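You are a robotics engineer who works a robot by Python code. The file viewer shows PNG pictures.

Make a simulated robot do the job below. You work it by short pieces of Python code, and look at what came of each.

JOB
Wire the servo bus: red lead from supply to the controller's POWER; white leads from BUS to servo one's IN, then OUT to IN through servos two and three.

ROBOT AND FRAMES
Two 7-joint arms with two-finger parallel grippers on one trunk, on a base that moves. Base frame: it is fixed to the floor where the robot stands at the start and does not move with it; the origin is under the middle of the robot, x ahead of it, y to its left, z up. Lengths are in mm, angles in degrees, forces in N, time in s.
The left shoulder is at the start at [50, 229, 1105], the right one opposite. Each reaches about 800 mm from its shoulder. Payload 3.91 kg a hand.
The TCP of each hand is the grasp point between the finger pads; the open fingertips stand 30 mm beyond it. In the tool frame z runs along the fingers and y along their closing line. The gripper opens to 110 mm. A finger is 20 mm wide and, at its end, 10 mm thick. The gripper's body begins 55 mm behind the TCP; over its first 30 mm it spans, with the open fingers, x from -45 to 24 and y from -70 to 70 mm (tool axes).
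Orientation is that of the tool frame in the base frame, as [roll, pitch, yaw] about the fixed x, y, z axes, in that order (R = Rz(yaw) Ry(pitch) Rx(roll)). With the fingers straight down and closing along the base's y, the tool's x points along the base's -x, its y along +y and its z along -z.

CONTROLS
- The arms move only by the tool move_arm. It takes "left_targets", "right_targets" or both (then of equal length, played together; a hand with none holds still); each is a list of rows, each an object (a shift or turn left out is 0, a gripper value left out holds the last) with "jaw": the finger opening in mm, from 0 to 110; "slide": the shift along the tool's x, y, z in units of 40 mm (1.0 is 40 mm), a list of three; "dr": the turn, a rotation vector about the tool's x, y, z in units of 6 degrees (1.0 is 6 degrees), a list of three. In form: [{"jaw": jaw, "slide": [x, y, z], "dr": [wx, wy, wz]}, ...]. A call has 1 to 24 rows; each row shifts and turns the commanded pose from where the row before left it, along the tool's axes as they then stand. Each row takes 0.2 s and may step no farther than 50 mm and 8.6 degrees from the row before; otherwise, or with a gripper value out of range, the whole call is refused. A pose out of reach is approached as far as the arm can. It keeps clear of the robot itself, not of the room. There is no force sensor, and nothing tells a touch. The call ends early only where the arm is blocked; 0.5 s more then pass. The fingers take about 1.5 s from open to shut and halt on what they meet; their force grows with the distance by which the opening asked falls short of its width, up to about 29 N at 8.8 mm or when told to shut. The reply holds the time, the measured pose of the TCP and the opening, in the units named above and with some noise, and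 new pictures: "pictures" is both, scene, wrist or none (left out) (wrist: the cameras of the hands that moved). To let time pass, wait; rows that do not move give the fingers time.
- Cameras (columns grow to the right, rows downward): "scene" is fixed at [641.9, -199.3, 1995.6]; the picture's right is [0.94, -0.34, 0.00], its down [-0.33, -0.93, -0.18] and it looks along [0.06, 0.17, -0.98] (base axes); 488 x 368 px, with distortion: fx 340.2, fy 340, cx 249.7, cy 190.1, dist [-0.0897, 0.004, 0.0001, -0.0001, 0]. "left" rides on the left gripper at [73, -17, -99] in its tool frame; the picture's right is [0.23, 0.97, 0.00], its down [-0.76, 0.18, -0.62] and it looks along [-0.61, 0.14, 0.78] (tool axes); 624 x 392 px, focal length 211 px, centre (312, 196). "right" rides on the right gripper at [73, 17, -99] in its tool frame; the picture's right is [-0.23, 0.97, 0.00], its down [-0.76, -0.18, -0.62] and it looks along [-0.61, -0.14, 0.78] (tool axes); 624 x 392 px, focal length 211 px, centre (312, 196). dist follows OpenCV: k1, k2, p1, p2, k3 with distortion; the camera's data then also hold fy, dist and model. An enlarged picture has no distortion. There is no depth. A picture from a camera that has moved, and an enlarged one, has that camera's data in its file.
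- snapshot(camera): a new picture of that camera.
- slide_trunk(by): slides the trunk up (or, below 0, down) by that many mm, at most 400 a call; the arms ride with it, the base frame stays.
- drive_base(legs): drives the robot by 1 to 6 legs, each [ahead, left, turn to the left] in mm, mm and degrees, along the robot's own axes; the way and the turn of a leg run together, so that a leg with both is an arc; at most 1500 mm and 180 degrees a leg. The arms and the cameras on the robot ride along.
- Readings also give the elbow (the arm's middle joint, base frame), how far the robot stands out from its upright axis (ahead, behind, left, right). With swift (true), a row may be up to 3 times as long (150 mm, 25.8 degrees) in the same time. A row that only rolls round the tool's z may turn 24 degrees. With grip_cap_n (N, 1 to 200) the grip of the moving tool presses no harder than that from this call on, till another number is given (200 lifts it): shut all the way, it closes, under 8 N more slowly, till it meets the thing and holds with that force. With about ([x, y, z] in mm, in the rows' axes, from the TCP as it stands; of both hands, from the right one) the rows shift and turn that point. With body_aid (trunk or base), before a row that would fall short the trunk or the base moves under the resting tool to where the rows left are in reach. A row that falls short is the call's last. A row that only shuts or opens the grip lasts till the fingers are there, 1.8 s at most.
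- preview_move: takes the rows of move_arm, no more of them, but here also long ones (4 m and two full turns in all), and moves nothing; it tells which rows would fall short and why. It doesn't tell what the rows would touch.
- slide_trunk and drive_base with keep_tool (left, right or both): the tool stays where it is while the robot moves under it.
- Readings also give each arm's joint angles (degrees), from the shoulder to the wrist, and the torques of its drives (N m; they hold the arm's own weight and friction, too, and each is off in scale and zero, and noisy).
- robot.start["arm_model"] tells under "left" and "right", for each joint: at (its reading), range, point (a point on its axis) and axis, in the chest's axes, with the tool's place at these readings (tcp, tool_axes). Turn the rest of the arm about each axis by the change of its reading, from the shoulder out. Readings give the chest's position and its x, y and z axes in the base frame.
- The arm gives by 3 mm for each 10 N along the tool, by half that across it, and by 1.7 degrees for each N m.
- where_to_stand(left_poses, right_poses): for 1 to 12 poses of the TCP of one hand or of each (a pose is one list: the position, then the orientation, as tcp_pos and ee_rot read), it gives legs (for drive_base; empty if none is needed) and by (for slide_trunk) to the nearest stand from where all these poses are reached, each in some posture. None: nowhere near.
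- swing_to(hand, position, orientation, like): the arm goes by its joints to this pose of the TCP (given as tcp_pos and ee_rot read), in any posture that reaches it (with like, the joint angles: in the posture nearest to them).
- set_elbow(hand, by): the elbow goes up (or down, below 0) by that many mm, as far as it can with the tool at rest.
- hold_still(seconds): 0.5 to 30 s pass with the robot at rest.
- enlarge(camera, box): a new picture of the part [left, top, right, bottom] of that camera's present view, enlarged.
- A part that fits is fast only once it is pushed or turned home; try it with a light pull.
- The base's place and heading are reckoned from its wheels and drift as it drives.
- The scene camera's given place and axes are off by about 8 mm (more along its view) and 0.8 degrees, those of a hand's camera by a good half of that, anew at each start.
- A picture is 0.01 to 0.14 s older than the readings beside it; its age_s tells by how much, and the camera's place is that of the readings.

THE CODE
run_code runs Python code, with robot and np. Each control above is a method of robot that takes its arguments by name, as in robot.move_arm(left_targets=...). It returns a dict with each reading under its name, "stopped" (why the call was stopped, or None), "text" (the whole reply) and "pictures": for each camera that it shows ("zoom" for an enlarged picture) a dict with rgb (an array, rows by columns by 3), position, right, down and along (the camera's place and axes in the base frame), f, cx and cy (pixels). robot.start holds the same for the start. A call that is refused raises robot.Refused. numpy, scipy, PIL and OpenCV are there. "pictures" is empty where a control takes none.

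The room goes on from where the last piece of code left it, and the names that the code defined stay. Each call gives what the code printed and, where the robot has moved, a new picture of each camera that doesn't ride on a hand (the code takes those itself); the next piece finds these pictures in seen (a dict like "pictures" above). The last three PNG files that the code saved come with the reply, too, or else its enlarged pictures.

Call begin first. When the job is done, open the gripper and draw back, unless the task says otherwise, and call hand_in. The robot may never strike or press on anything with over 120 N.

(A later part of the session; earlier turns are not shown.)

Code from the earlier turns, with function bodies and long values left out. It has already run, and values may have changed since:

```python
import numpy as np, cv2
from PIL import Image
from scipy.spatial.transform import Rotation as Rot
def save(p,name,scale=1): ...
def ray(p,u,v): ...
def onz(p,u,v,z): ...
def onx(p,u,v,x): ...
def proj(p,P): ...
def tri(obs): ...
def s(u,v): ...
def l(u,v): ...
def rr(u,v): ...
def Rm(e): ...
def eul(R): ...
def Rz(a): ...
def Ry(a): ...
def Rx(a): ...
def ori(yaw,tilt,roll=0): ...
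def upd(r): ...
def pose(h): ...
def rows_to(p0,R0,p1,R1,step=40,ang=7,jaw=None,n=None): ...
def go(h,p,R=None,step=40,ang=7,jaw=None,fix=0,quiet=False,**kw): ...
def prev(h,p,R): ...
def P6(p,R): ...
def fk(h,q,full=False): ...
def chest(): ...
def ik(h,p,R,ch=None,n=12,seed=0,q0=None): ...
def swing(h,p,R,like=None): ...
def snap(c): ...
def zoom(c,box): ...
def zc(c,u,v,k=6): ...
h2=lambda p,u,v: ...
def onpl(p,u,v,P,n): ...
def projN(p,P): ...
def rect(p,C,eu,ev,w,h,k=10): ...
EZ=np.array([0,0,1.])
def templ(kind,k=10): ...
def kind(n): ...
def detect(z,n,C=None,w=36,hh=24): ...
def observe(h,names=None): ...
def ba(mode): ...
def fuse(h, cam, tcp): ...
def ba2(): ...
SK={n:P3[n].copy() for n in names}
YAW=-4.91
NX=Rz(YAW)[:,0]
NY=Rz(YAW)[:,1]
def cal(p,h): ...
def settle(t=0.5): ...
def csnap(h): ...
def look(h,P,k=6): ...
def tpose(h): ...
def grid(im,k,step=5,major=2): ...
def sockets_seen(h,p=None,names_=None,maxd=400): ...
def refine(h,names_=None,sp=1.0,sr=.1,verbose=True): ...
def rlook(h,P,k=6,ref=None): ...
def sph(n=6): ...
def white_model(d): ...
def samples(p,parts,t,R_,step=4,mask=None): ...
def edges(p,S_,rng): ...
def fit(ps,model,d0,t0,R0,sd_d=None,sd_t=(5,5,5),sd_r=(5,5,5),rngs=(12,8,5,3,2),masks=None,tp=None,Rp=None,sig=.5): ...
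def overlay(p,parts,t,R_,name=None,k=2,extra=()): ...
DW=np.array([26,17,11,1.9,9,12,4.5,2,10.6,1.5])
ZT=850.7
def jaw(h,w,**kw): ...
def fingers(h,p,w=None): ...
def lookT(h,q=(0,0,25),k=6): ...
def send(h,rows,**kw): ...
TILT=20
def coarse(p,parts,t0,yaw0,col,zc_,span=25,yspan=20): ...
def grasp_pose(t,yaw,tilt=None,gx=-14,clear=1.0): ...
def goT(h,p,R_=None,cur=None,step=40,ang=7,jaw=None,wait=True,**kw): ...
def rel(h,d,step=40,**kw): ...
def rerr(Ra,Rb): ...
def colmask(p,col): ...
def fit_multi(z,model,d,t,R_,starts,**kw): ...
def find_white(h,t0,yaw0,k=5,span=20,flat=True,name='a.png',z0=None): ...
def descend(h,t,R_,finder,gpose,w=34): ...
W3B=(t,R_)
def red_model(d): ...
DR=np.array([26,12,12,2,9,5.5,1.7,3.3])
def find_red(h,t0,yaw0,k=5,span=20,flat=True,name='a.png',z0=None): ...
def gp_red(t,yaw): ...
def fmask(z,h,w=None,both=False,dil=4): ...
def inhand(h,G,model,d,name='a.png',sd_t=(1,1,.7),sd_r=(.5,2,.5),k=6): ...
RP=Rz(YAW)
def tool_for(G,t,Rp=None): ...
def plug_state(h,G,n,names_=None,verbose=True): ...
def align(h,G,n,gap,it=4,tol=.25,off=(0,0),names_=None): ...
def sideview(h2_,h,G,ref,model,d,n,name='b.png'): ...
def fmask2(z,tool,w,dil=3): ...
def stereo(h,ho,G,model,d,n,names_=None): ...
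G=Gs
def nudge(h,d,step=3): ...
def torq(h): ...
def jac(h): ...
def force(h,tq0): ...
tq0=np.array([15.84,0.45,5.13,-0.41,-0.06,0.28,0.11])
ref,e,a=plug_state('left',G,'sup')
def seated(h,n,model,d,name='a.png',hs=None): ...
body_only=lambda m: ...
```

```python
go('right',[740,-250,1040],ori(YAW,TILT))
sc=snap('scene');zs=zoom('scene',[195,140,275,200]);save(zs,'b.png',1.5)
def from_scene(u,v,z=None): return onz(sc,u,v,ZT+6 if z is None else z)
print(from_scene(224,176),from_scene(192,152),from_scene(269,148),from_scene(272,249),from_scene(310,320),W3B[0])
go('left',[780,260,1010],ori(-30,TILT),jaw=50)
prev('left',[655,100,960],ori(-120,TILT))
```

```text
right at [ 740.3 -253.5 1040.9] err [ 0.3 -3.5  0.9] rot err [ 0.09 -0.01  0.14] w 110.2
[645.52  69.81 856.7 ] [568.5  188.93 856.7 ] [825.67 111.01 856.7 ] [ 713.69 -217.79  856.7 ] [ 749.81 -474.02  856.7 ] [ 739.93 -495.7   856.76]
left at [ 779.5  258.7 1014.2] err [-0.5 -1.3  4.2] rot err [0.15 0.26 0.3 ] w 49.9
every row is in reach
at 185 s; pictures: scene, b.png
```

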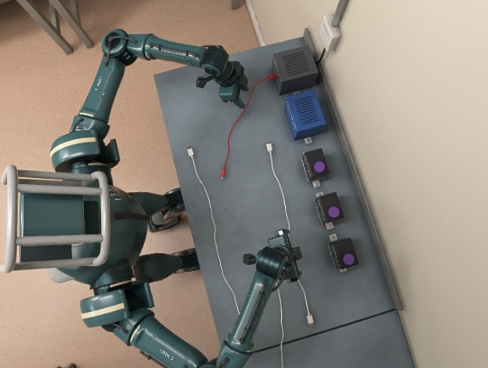

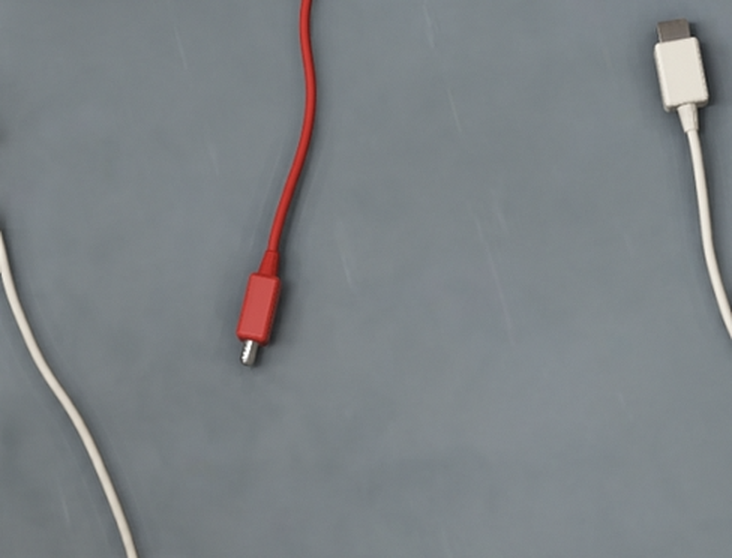

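```python
te=onz(zs,*h2(zs,0,0)[1:],ZT+6)
tf=onz(zs,252/1.5,338/1.5,ZT+6);tb=onz(zs,265/1.5,277/1.5,ZT+6);yw=np.degrees(np.arctan2(*(tf-tb)[[1,0]]));tf=tf+[-8,-7,0];print(tf,yw)
gp,gR=gp_red(tf,yw)
go('left',gp+[0,0,70],gR);settle()
t,R_,z=find_red('left',tf,yw,k=4,name='b.png')
t,R_,G=descend('left',t,R_,find_red,gp_red,w=30)
```

```text
[631.94  63.42 856.7 ] -120.86022281056016
left at [642.9  88.7 950.9] err [-1.49  4.45 -2.41] rot err [-0.14 -0.24 -0.04] w 49.9
plug [634.72  66.16 856.71] [  -0.17   -0.39 -123.16] n 85 rms 0.18
plug [633.7   64.25 856.41] [  -0.44   -0.49 -123.29] n 100 rms 0.24
to go [ -0.1   -2.02 -14.4 ] [ 0.31 -0.21 -0.1 ]
plug [634.26  65.01 856.98] [  -0.41   -0.62 -123.35] n 102 rms 0.25
to go [ 0.07  0.97 -0.45] [-0.12 -0.02 -0.11]
plug [634.74  64.9  857.36] [  -0.51   -0.59 -123.42] n 102 rms 0.29
left over [-1.34  0.32 -0.52]
at 194 s; pictures: scene, b.png, a.png
```

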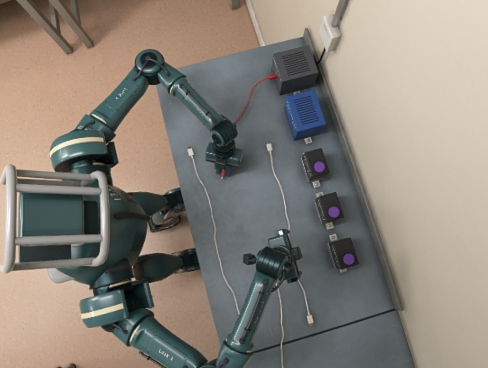

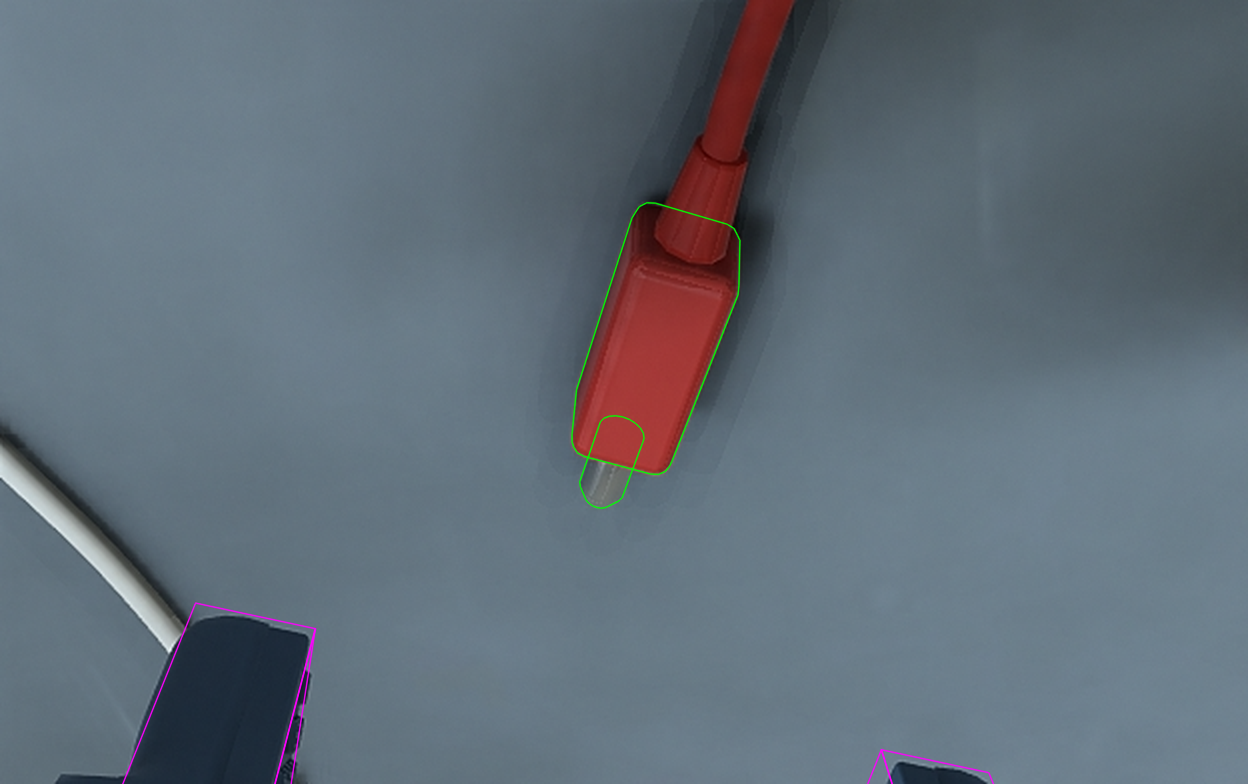

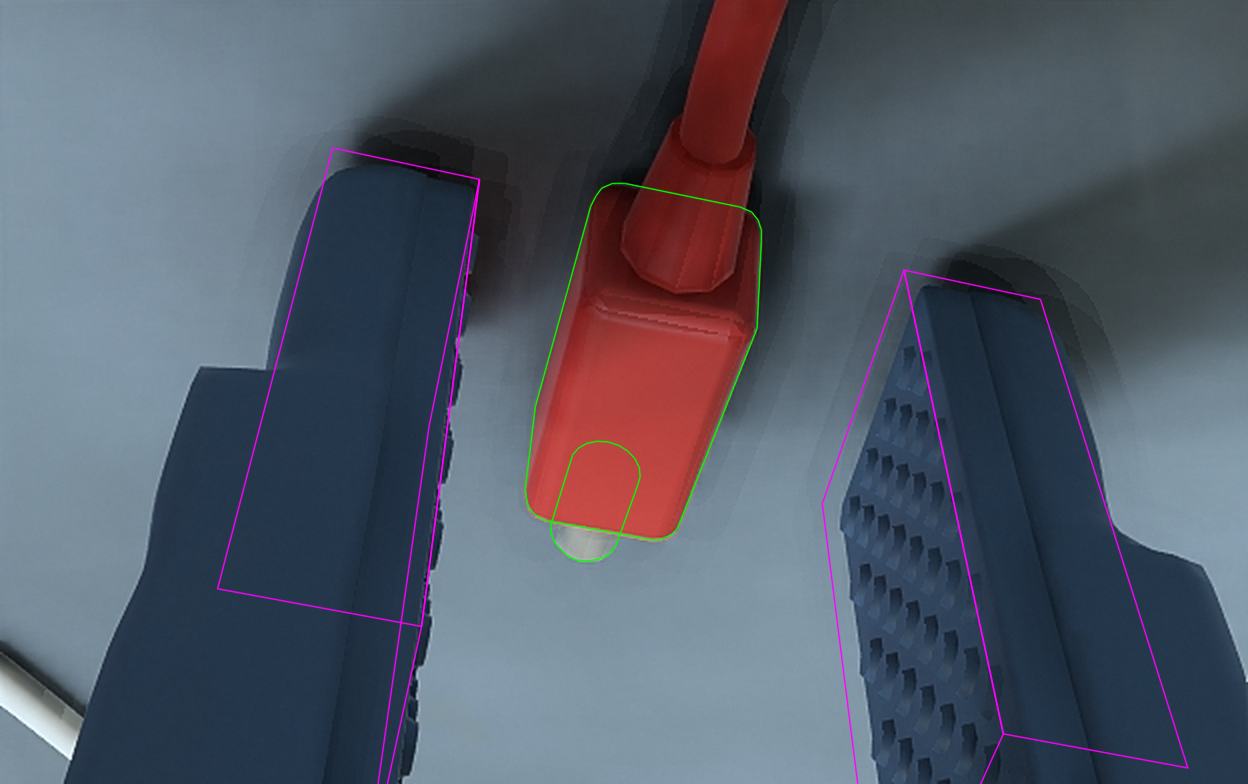

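```python
jaw('left',0)
G=(np.array([G[0][0],.5,G[0][2]]),G[1])
G1,z=inhand('left',G,red_model,DR,'b.png')
goT('left',[670,115,920],ori(-120,TILT),step=12)
goT('left',[730,175,935],ori(-70,TILT),step=12,ang=5)
goT('left',[800,200,935],ori(-20,TILT),step=12,ang=5)
G=G1
p1,R1=tool_for(G,SK['pw']-35*NX);goT('left',p1,R1,step=12,ang=4)
G2,z=inhand('left',G1,red_model,DR,'c.png')
save(csnap('left'),'a.png',2)
```

```text
jaw 10.9
in hand [-13.54   0.55  33.64] shift [-0.55  0.05  0.12] turn [ 0.8   0.67 -0.58] n 62 rms 0.41 sd [0.34 0.06 0.22 0.31 0.47 0.13]
in hand [-13.8    0.5   33.76] shift [ 0.28 -0.05 -0.03] turn [ 0.16 -0.08 -0.39] n 60 rms 0.4 sd [0.38 0.07 0.24 0.29 0.49 0.15]
at 205 s; pictures: scene, b.png, c.png, a.png
```

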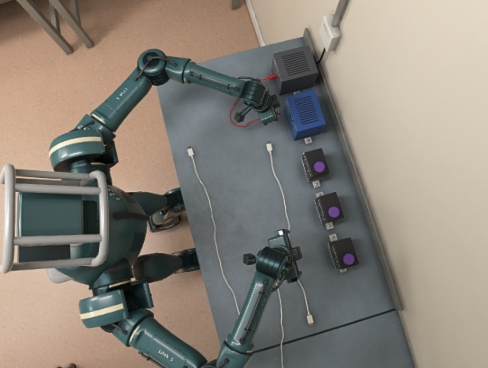

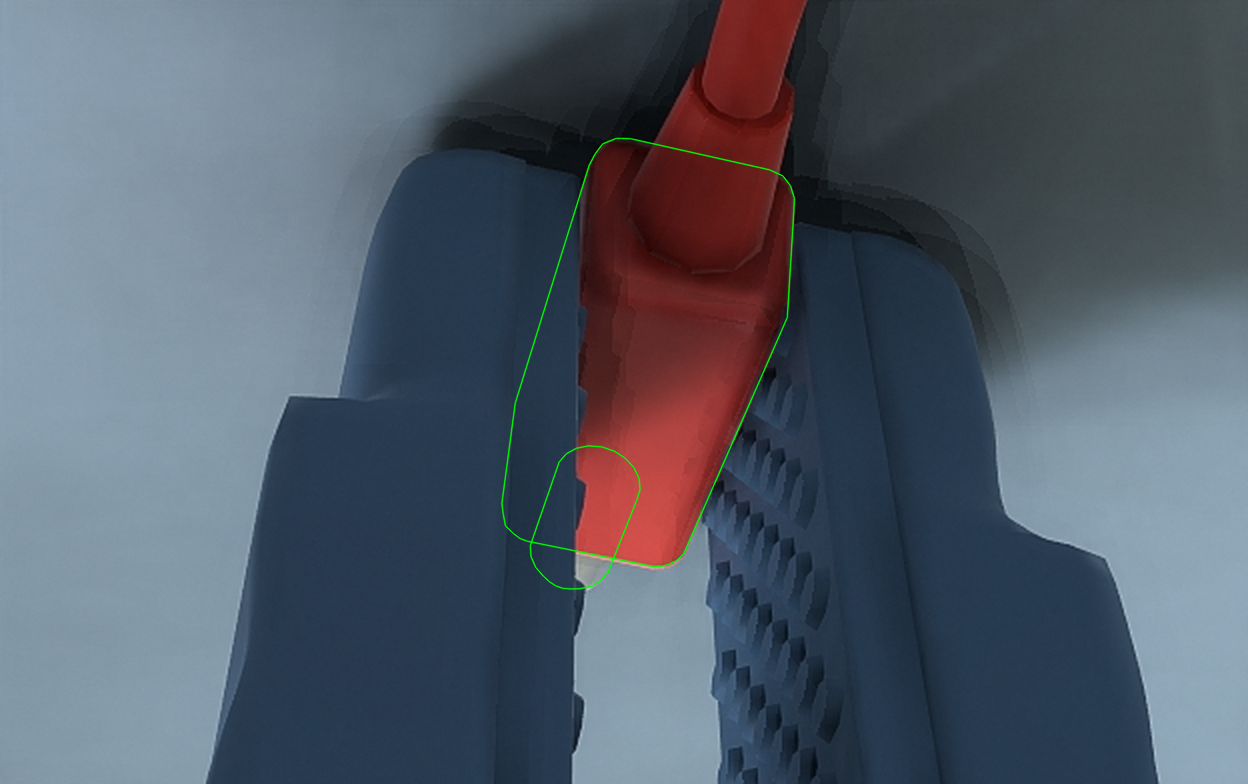

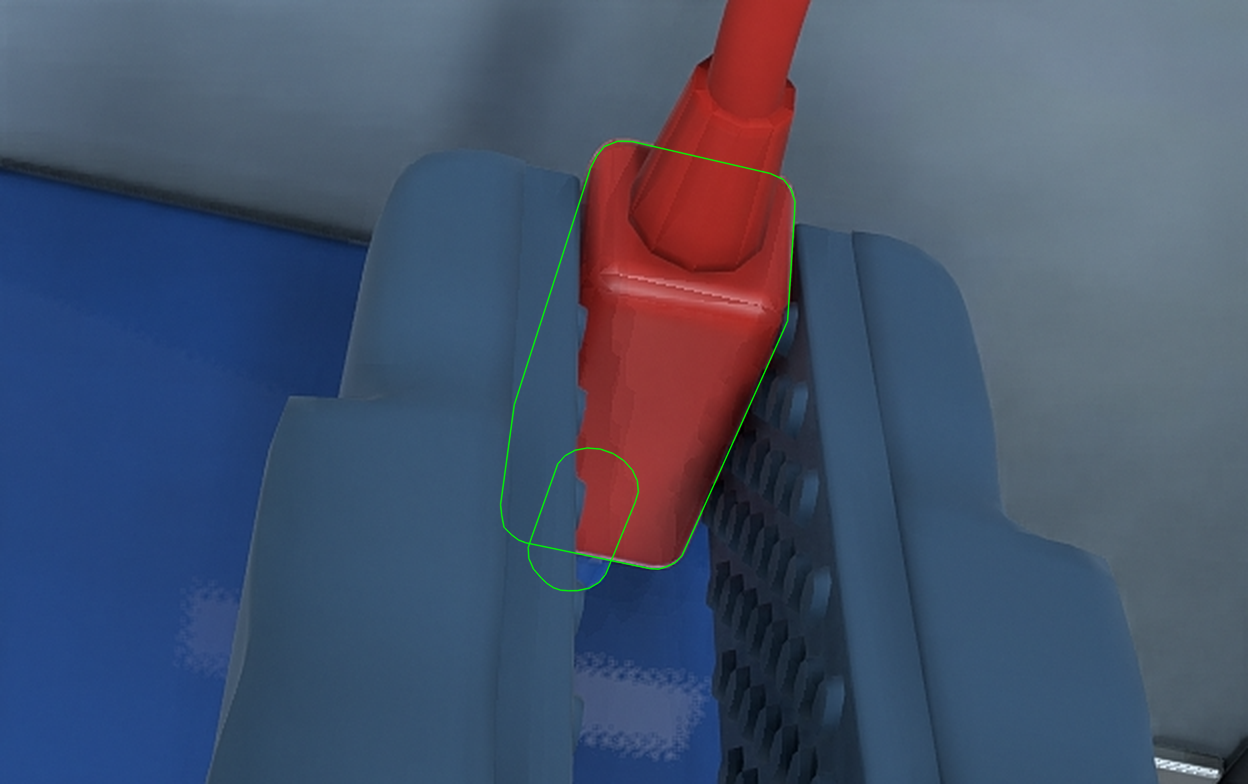

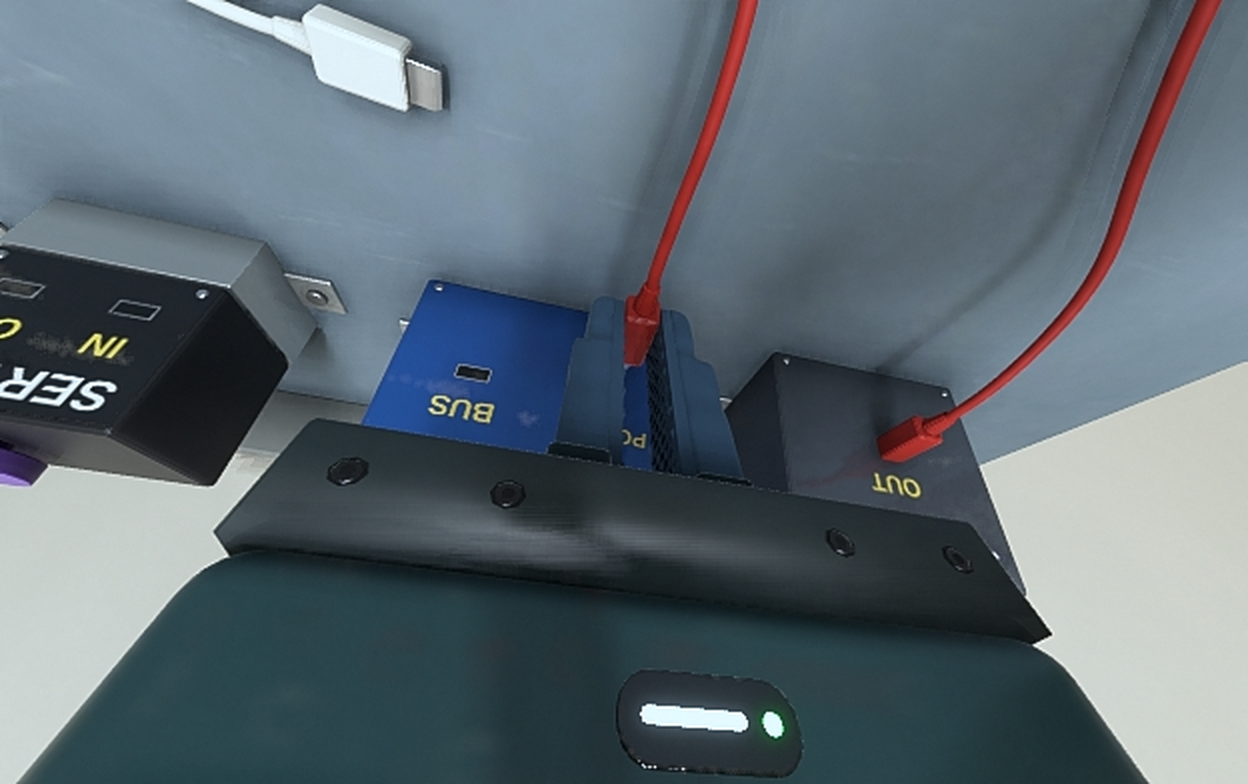

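```python
go('right',[775,-90,960],ori(50,30),jaw=110)
G=G1
ref,e,a=align('left',G,'pw',15,it=1)
Gs,ref=stereo('left','right',G,red_model,DR,'pw')
G=Gs
ref,e,a=align('left',G,'pw',12,it=4,tol=.35)
zz=sideview('right','left',G,ref,red_model,DR,'pw')
```

```text
right at [774.4 -85.5 958.3] err [-0.6  4.5 -1.7] rot err [-0.23  0.19 -0.2 ] w 110.2
pw nsock 2 face [-34.11   0.7   -0.78] tip [-25.11   0.75  -0.77] ang [ 0.03 -0.02  0.28] | read [-0.89  0.12  0.24]
pw nsock 2 face [-16.05  -0.76  -0.1 ] tip [-7.05 -0.8  -0.11] ang [-0.03  0.07 -0.24] | read [-0.18 -0.16 -1.07]
refine ['s3i', 's3o', 's1i', 's1o', 'bus'] [ 1.18  0.96 -0.18 -0.06 -0.01 -0.  ] res 0.2778821193408221
stereo [-13.06   0.41  32.72] shift [-0.77 -0.14  0.7 ] turn [0.04 0.22 0.05] {'n': 79, 'rms': 0.3729335899424974, 'sd': array([0.07, 0.04, 0.06, 0.24, 0.18, 0.1 ])}
face [-16.81  -0.78   0.63]
pw nsock 2 face [-16.81  -0.78   0.63] tip [-7.81 -0.8   0.58] ang [ 0.01  0.29 -0.18] | read [-0.1  -0.17 -0.99]
pw nsock 2 face [-11.64  -0.02  -0.05] tip [-2.64 -0.04 -0.03] ang [-0.09 -0.16 -0.15] | read [ 0.2  -0.31 -1.03]
refine ['s3i', 's3o', 's1i', 's1o', 'bus'] [ 1.17  0.98 -0.18 -0.06 -0.01 -0.  ] res 0.2563480933632373
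at 211 s; pictures: scene, b.png
```

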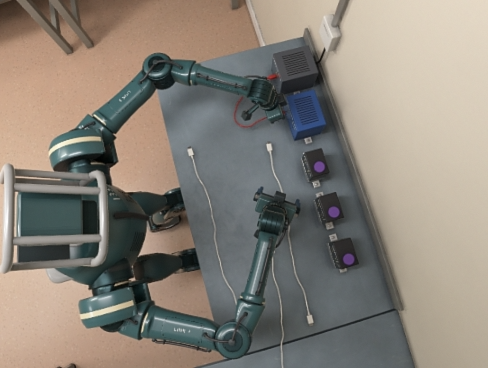

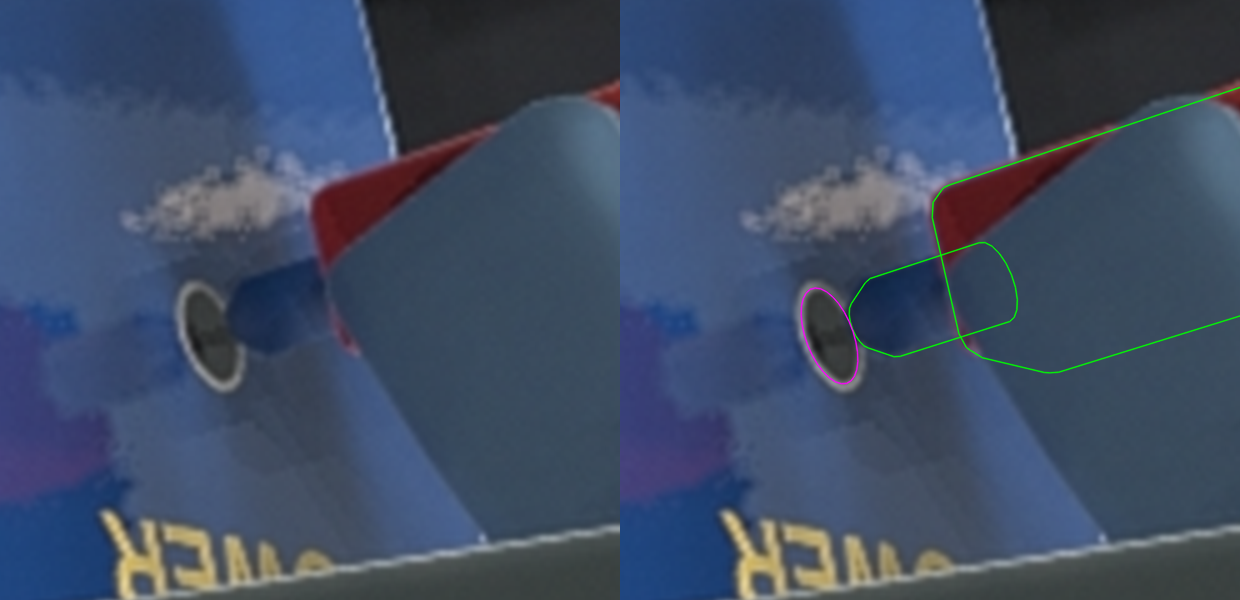

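```python
def baseline(h):
    T_=[]
    for i in range(3): settle();T_.append(torq(h))
    return np.mean(T_,0)
def push(h,G,n,names_=None,fmax=19,maxsteps=14):
    tq=baseline(h);tot=0
    for i in range(maxsteps):
        d=3 if i==0 else 2
        r=nudge(h,[d,0,0],step=2);tot+=d
        ref,e,a=plug_state(h,G,n,names_,verbose=False);F=force(h,tq)
        print(tot,'ns',ref['nsock'],'face',e,'ang',a,'F',F)
        if r.get('stopped') or r.get('short'): return tq,False
        if e[0]<-7.2 and F[0]>8: print('blocked at mouth');return tq,False
        if F[0]>fmax: return tq,e[0]>-1.6
    return tq,False
def unload(h,G,n,tq,names_=None,pull=-3):
    F=force(h,tq)
    for i in range(5):
        nudge(h,[-min(5,max(1,(F[0]-pull+.5)/2.8)),0,0],step=2);F=force(h,tq)
        ref,e,a=plug_state(h,G,n,names_,verbose=False);print('back: face',e,'F',F)
        if F[0]<pull+.5: break
    nudge(h,[min(2,max(0,-F[0]/2.6)),0,0]);ref,e,a=plug_state(h,G,n,names_,verbose=False);print('rest: face',e,'F',force(h,tq))
    return e
tq,ok=push('left',G,'pw');print(ok)
zz=sideview('right','left',G,refine('left',sr=.05),red_model,DR,'pw')
if ok: unload('left',G,'pw',tq)
```

```text
3 ns 2 face [-8.72 -0.08  0.19] ang [-0.1  -0.21 -0.15] F [ 0.84  0.17 -0.4 ]
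5 ns 2 face [-7.54 -0.04  0.22] ang [-0.14 -0.06 -0.22] F [ 2.76  0.69 -0.23]
7 ns 2 face [-6.41 -0.15  0.06] ang [-0.11  0.12 -0.18] F [ 4.63 -0.31 -0.21]
9 ns 2 face [-5.5  -0.06  0.3 ] ang [-0.1   0.29 -0.23] F [ 6.87  0.68 -0.4 ]
11 ns 2 face [-4.33 -0.13  0.12] ang [-0.08  0.51 -0.23] F [ 9.69 -0.12 -0.53]
13 ns 2 face [-2.08 -0.13  0.19] ang [-0.05  0.39 -0.14] F [ 8.75 -0.39 -0.54]
15 ns 2 face [-0.44 -0.1   0.29] ang [-0.03  0.48 -0.1 ] F [ 8.61 -0.1  -0.23]
17 ns 2 face [-0.02 -0.09  0.32] ang [-0.02  0.63 -0.12] F [11.85 -0.18 -0.36]
19 ns 2 face [ 0.11 -0.11  0.26] ang [-0.06  0.78 -0.19] F [18.33  0.21 -1.87]
21 ns 2 face [ 0.01 -0.1   0.32] ang [-0.01  0.95 -0.14] F [20.58 -0.27 -1.98]
True
refine ['s3i', 'bus'] [ 0.01  0.28 -0.1   0.04 -0.   -0.03] res 0.22970173272421346
refine ['s3i', 's3o', 's1i', 's1o', 'bus'] [ 0.61  0.55  0.18 -0.03 -0.01  0.01] res 0.2627228853707697
back: face [ 0.34 -0.17  0.04] F [13.78  1.04 -1.47]
back: face [ 0.19 -0.14  0.13] F [-0.1   0.16  0.33]
back: face [ 0.09 -0.12  0.17] F [-2.49  0.41  0.06]
back: face [ 0.19 -0.16  0.05] F [-5.57  0.1   0.45]
rest: face [-0.22 -0.05  0.37] F [-0.49  0.03  0.02]
at 229 s; pictures: scene, b.png
```

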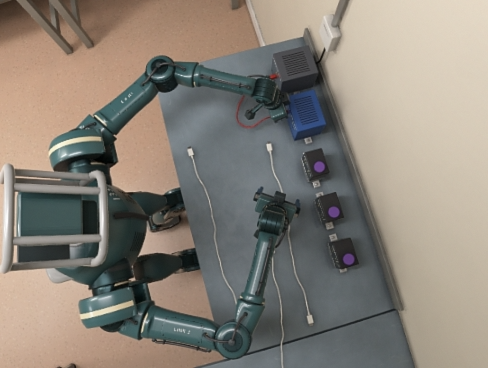

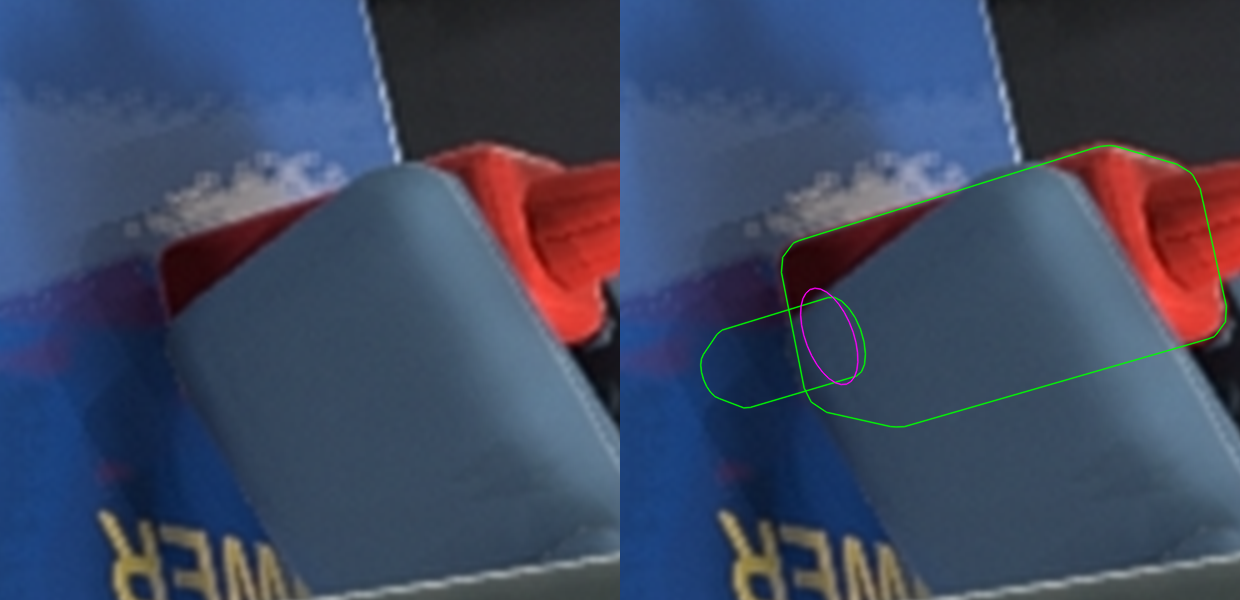

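```python
jaw('left',30);nudge('left',[-12,0,28],step=10);nudge('left',[-25,-10,20],step=15);jaw('left',70)
_=seated('left','pw',body_only(red_model),DR,hs=['left','right'])
go('right',[740,-250,1040],ori(YAW,TILT))
t,R_,z=find_white('left',[818,117],80,k=4,name='b.png');A1=(t,R_)
```

```text
jaw 29.6
jaw 70.0
refine ['s3i', 's3o'] [ 0.1  -0.64  0.03 -0.03 -0.    0.02] res 0.17719777863522967
refine ['s3i', 's3o', 's1i', 's1o', 'bus'] [ 0.5  -0.09 -0.99 -0.01  0.03 -0.02] res 0.22809811315971373
pw seated face [ 0.02 -0.29  0.2 ] ang [-0.31 -0.37 -0.04] 140 0.17 [0.04 0.02 0.05]
right at [ 740.4 -251.3 1039. ] err [ 0.4 -1.3 -1. ] rot err [ 0.08 -0.11 -0.06] w 110.2
plug [827.1  120.66 855.83] [-0.1  -0.44 79.09] n 89 rms 0.25
at 237 s; pictures: scene, 0a.png, 1a.png, b.png
```

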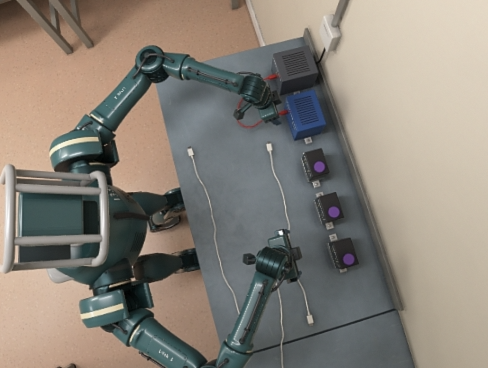

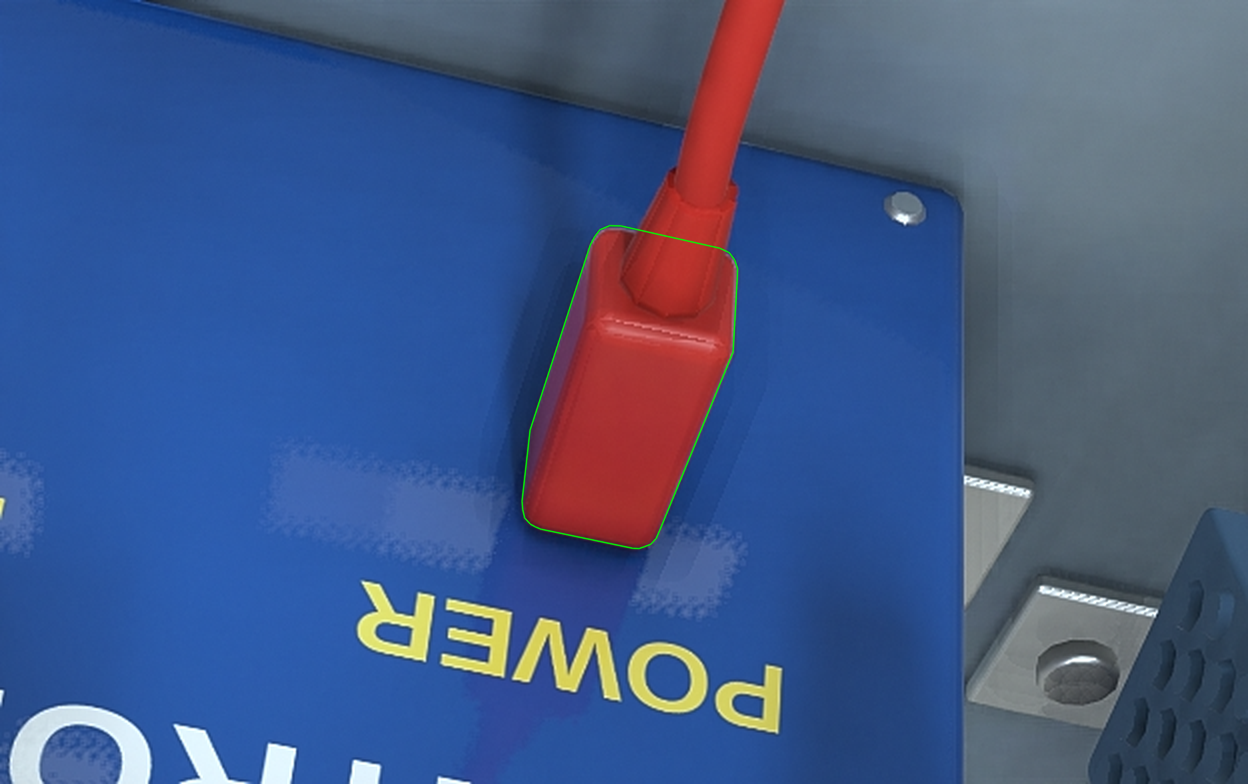

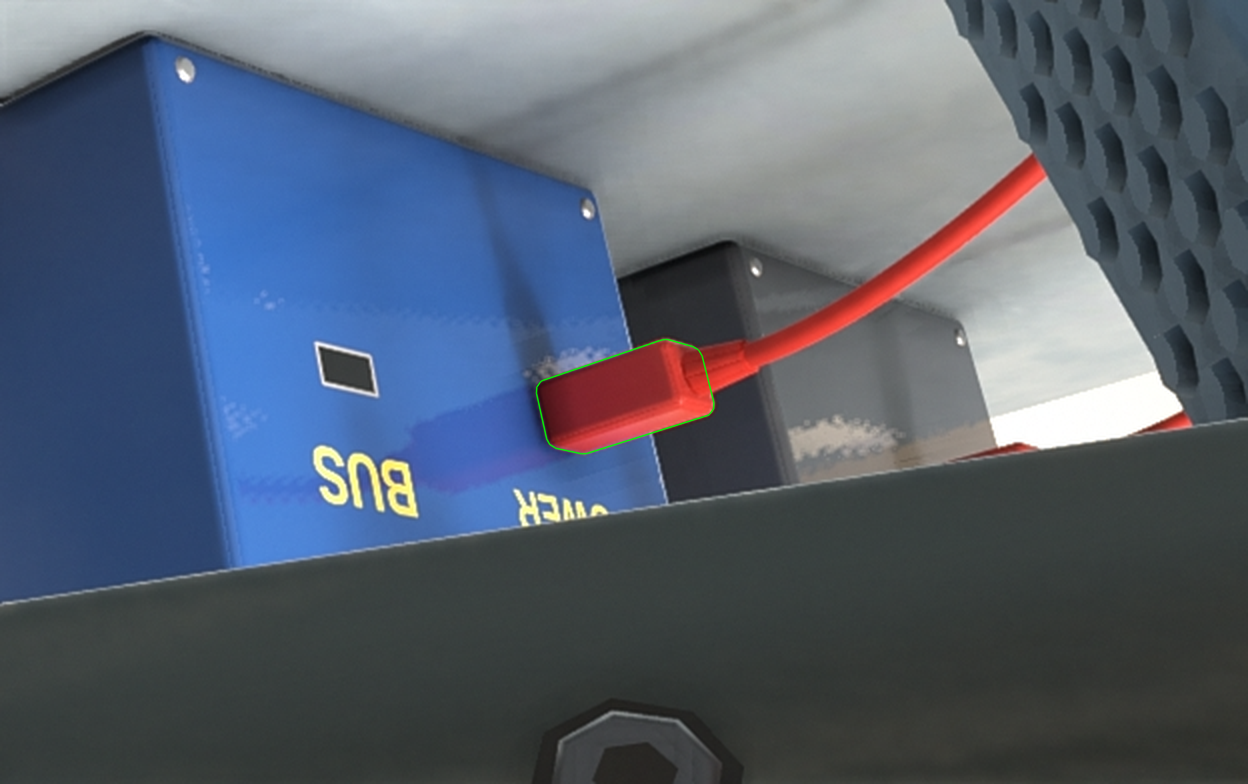

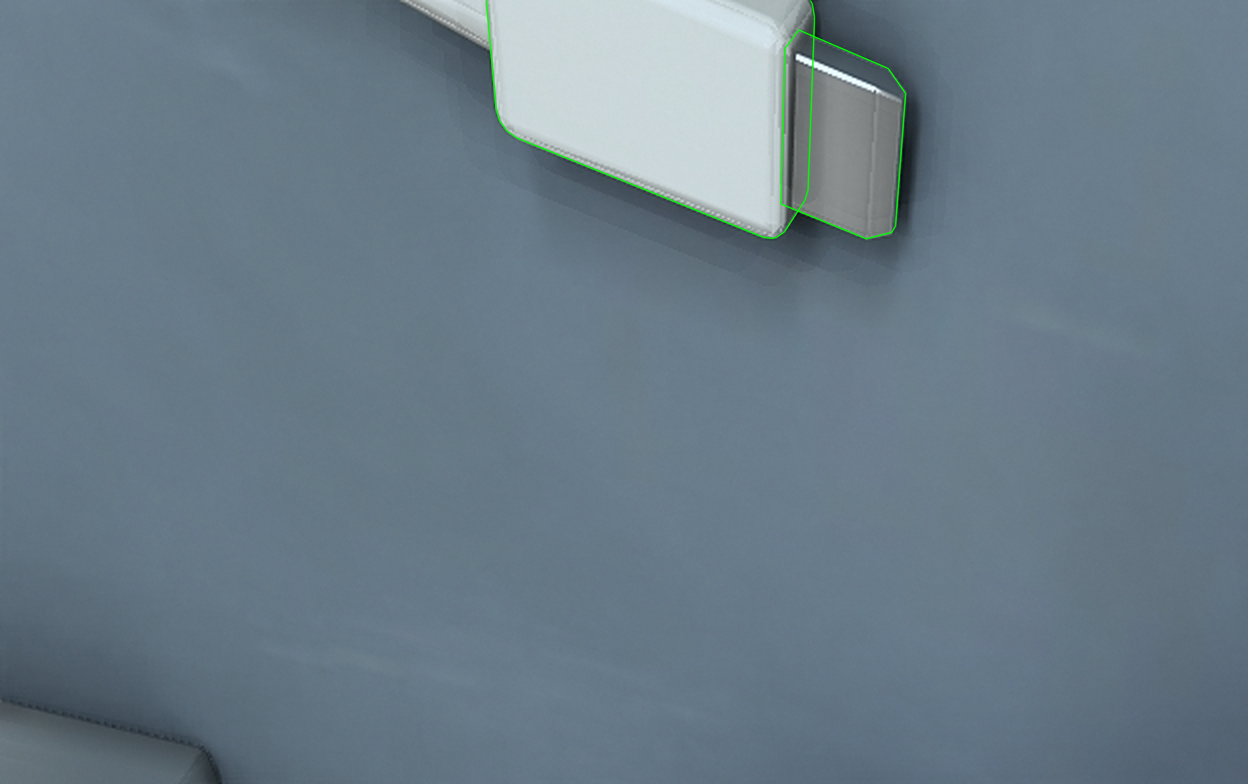

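```python
t,R_=A1;gp,gR=grasp_pose(t,eul(R_)[2])
go('left',[830,140,1000],ori(20,TILT),jaw=34);r=go('left',gp+[0,0,90],gR)
assert not r.get('short')
t,R_,G=descend('left',t,R_,find_white,grasp_pose)
jaw('left',0)
G=(np.array([G[0][0],.5,G[0][2]]),G[1])
G1,z=inhand('left',G,white_model,DW,'b.png')
rel('left',[0,0,45],step=12);settle()
G=G1
p1,R1=tool_for(G,SK['bus']-35*NX)
goT('left',[845,120,930],ori(20,TILT),step=12,ang=5)
goT('left',p1,R1,step=12,ang=4)
G2,z=inhand('left',G1,white_model,DW,'c.png')
save(csnap('left'),'a.png',2)
```

```text
left at [ 828.3  140.3 1001.8] err [-1.7  0.3  1.8] rot err [ 0.12 -0.06  0.33] w 33.7
left at [822.9  94.6 973. ] err [ 0.39 -2.24  0.11] rot err [0.07 0.37 0.15] w 33.7
plug [826.91 119.05 857.03] [-0.22  0.   78.85] n 117 rms 0.19
to go [ -1.23  -0.35 -14.38] [ 0.18  0.21 -0.17]
plug [826.38 119.63 856.33] [-0.19 -0.12 78.93] n 119 rms 0.18
to go [ 0.32  0.1  -1.86] [-0.   -0.29  0.35]
plug [827.05 119.75 856.43] [-0.21 -0.02 78.92] n 117 rms 0.18
left over [0.38 0.36 0.32]
jaw 16.0
in hand [-13.75   0.41  33.92] shift [ 0.08 -0.09 -0.22] turn [ 0.31 -0.38 -0.34] n 80 rms 0.31 sd [0.25 0.07 0.19 0.2  0.18 0.09]
in hand [-13.93   0.64  34.19] shift [ 0.26  0.23 -0.19] turn [ 0.19 -0.24  0.47] n 82 rms 0.28 sd [0.24 0.06 0.19 0.19 0.18 0.07]
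at 254 s; pictures: scene, b.png, c.png, a.png
```

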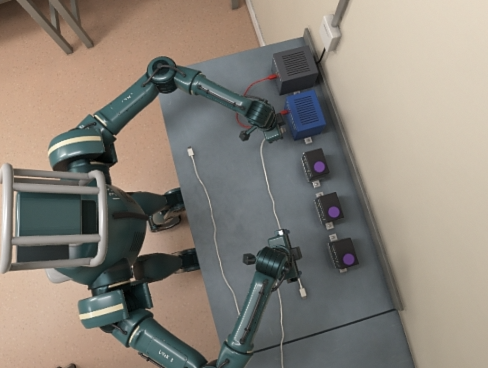

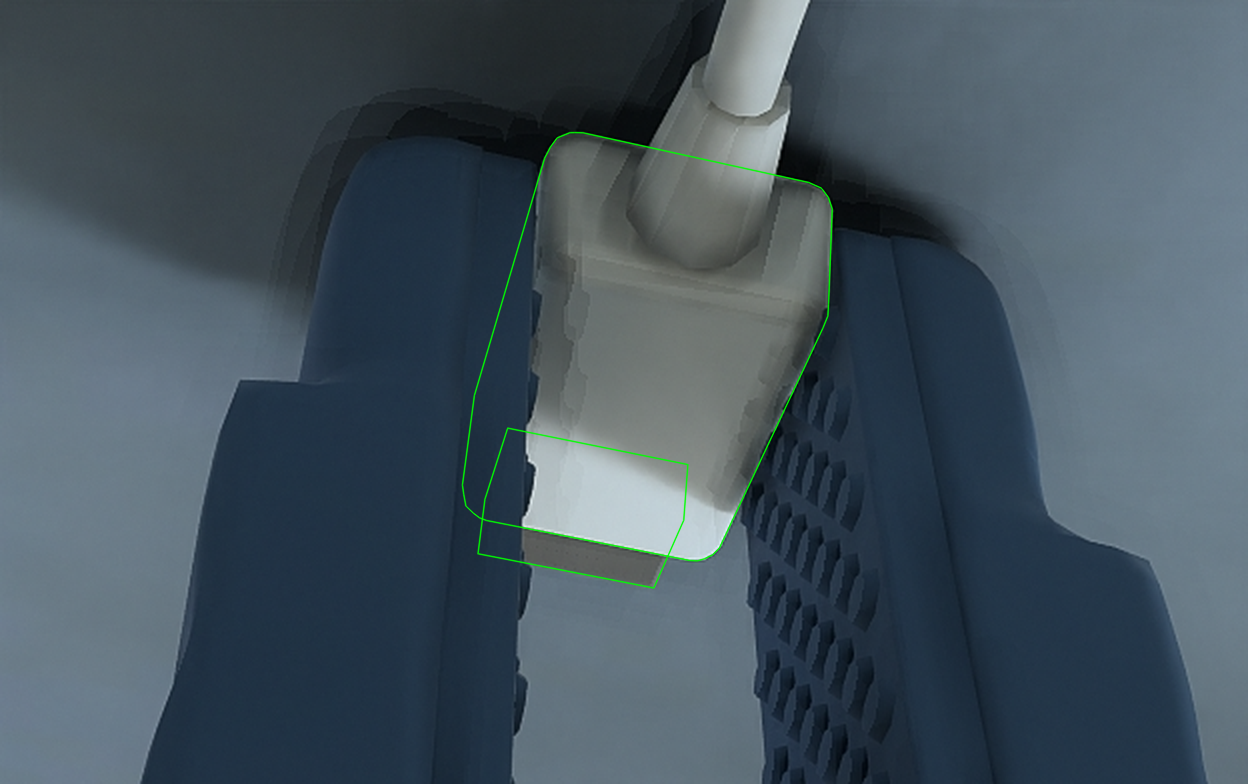

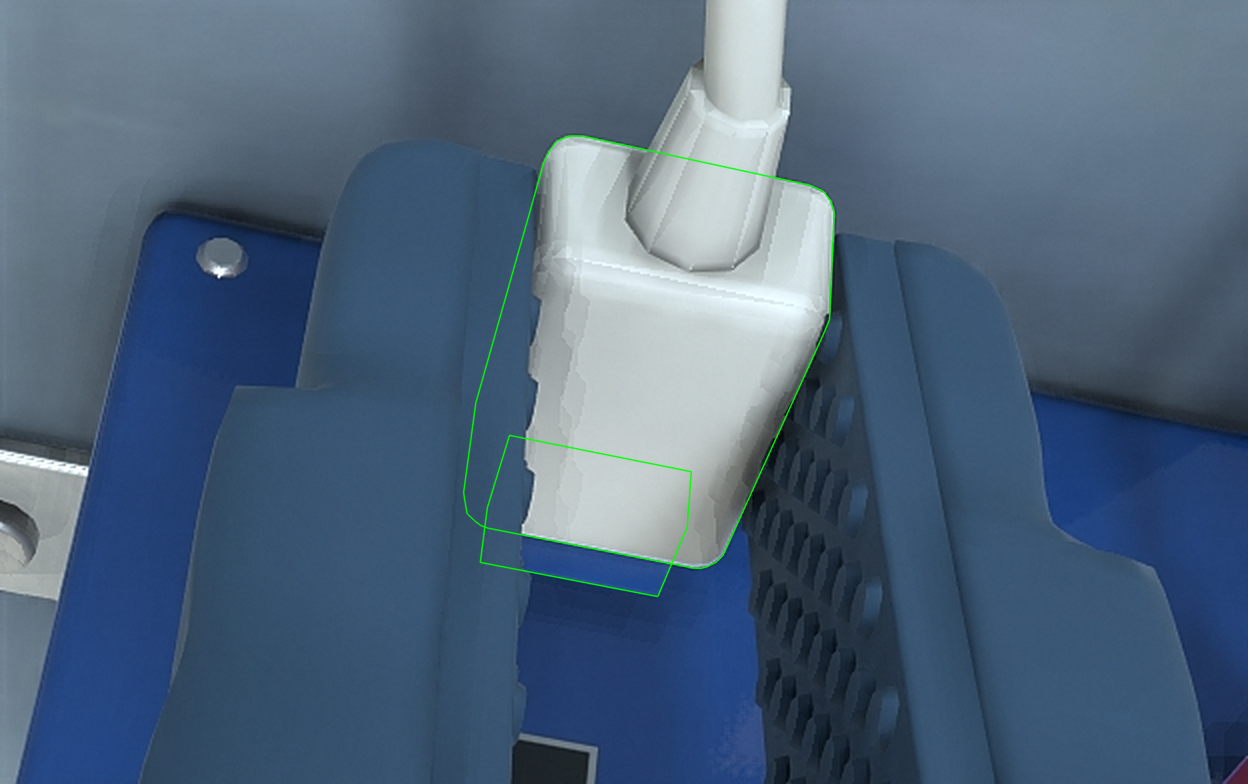

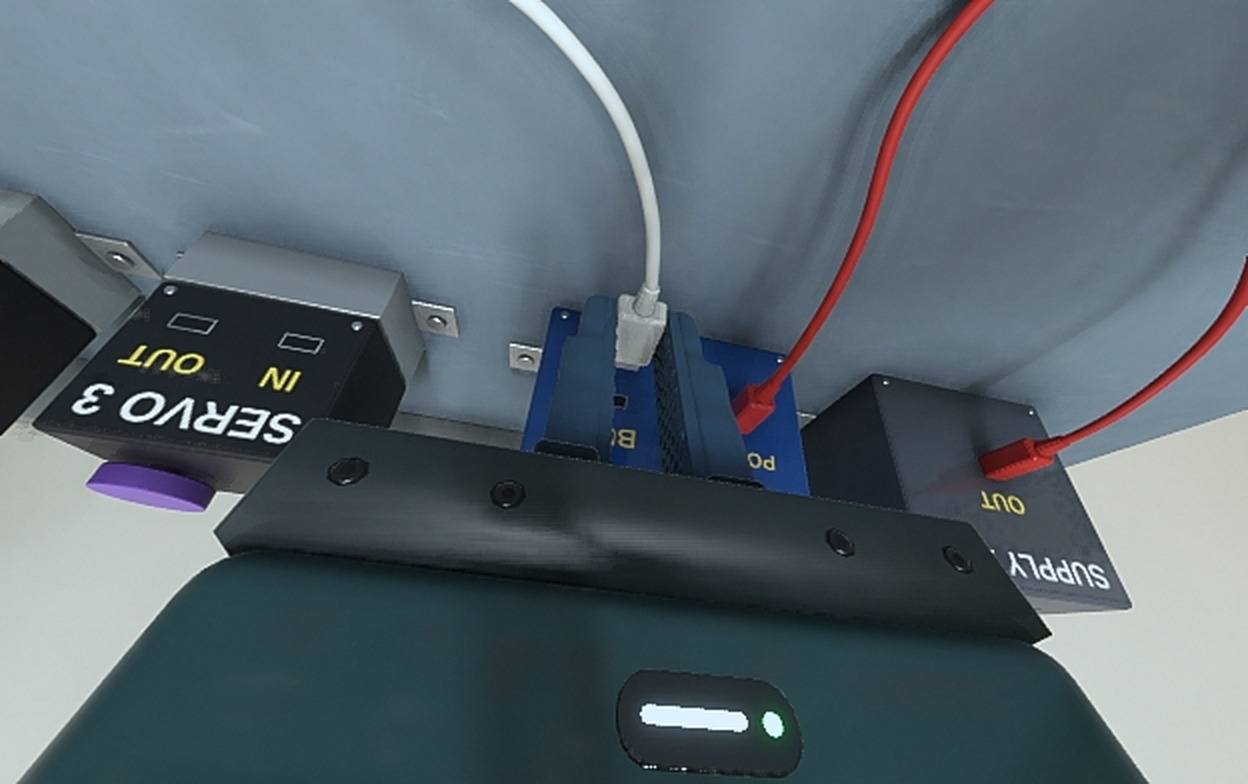

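```python
go('right',[765,-140,960],ori(50,30),jaw=110)
G=G2
ref,e,a=align('left',G,'bus',15,it=1,names_=['s3i','s3o'])
Gs,ref=stereo('left','right',G,white_model,DW,'bus',names_=['s3i','s3o'])
G=Gs
ref,e,a=align('left',G,'bus',12,it=5,tol=.35,names_=['s3i','s3o'])
zz=sideview('right','left',G,ref,white_model,DW,'bus')
def ownview(h,G,ref,model,d,n,name='a.png'):
    pp,RR=ref['tool'];z=rlook(h,SK[n]-12*NX,ref=ref)
    ring=SK[n]+np.array([[6.7,2.85],[6.7,-2.85],[-6.7,-2.85],[-6.7,2.85]])@np.array([NY,EZ])
    im=overlay(z,model(d),pp+RR@G[0],RR@G[1],k=3,extra=[ring]);raw=overlay(z,[],None,None,k=3)
    Image.fromarray(np.hstack([x[288:888,626:1246] for x in(raw,im)])).save(name)
ownview('left',G,ref,white_model,DW,'bus')
```

```text
right at [ 762.4 -142.8  961.5] err [-2.6 -2.8  1.5] rot err [0.17 0.2  0.35] w 110.2
bus nsock 2 face [-34.49  -0.69  -1.16] tip [-25.49  -0.64  -1.12] ang [ 0.07 -0.25  0.32] | read [-1.63 -0.96  0.2 ]
bus nsock 2 face [-15.15  -0.23   0.23] tip [-6.15 -0.26  0.25] ang [ 0.09 -0.15 -0.2 ] | read [-0.98  1.19  0.26]
refine ['s3i', 's3o', 's1o'] [ 0.74  0.52 -0.1  -0.03 -0.01 -0.  ] res 0.13492059727570477
stereo [-13.52   0.39  33.14] shift [-0.74 -0.25  0.85] turn [ 0.09 -0.27 -0.12] {'n': 95, 'rms': 0.35666295149310223, 'sd': array([0.09, 0.03, 0.07, 0.21, 0.1 , 0.07])}
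face [-15.9   -0.45   1.06]
bus nsock 2 face [-15.9   -0.45   1.06] tip [-6.9  -0.5   1.13] ang [ 0.18 -0.41 -0.32] | read [-0.98  1.25  0.17]
bus nsock 2 face [-11.82  -0.07   0.14] tip [-2.82 -0.06  0.14] ang [-0.04 -0.01  0.08] | read [ 0.04 -1.11  1.03]
refine ['s3i', 's3o', 's1o'] [ 0.74  0.44 -0.09 -0.04 -0.01 -0.  ] res 0.1355860327900693
at 260 s; pictures: scene, b.png, a.png
```

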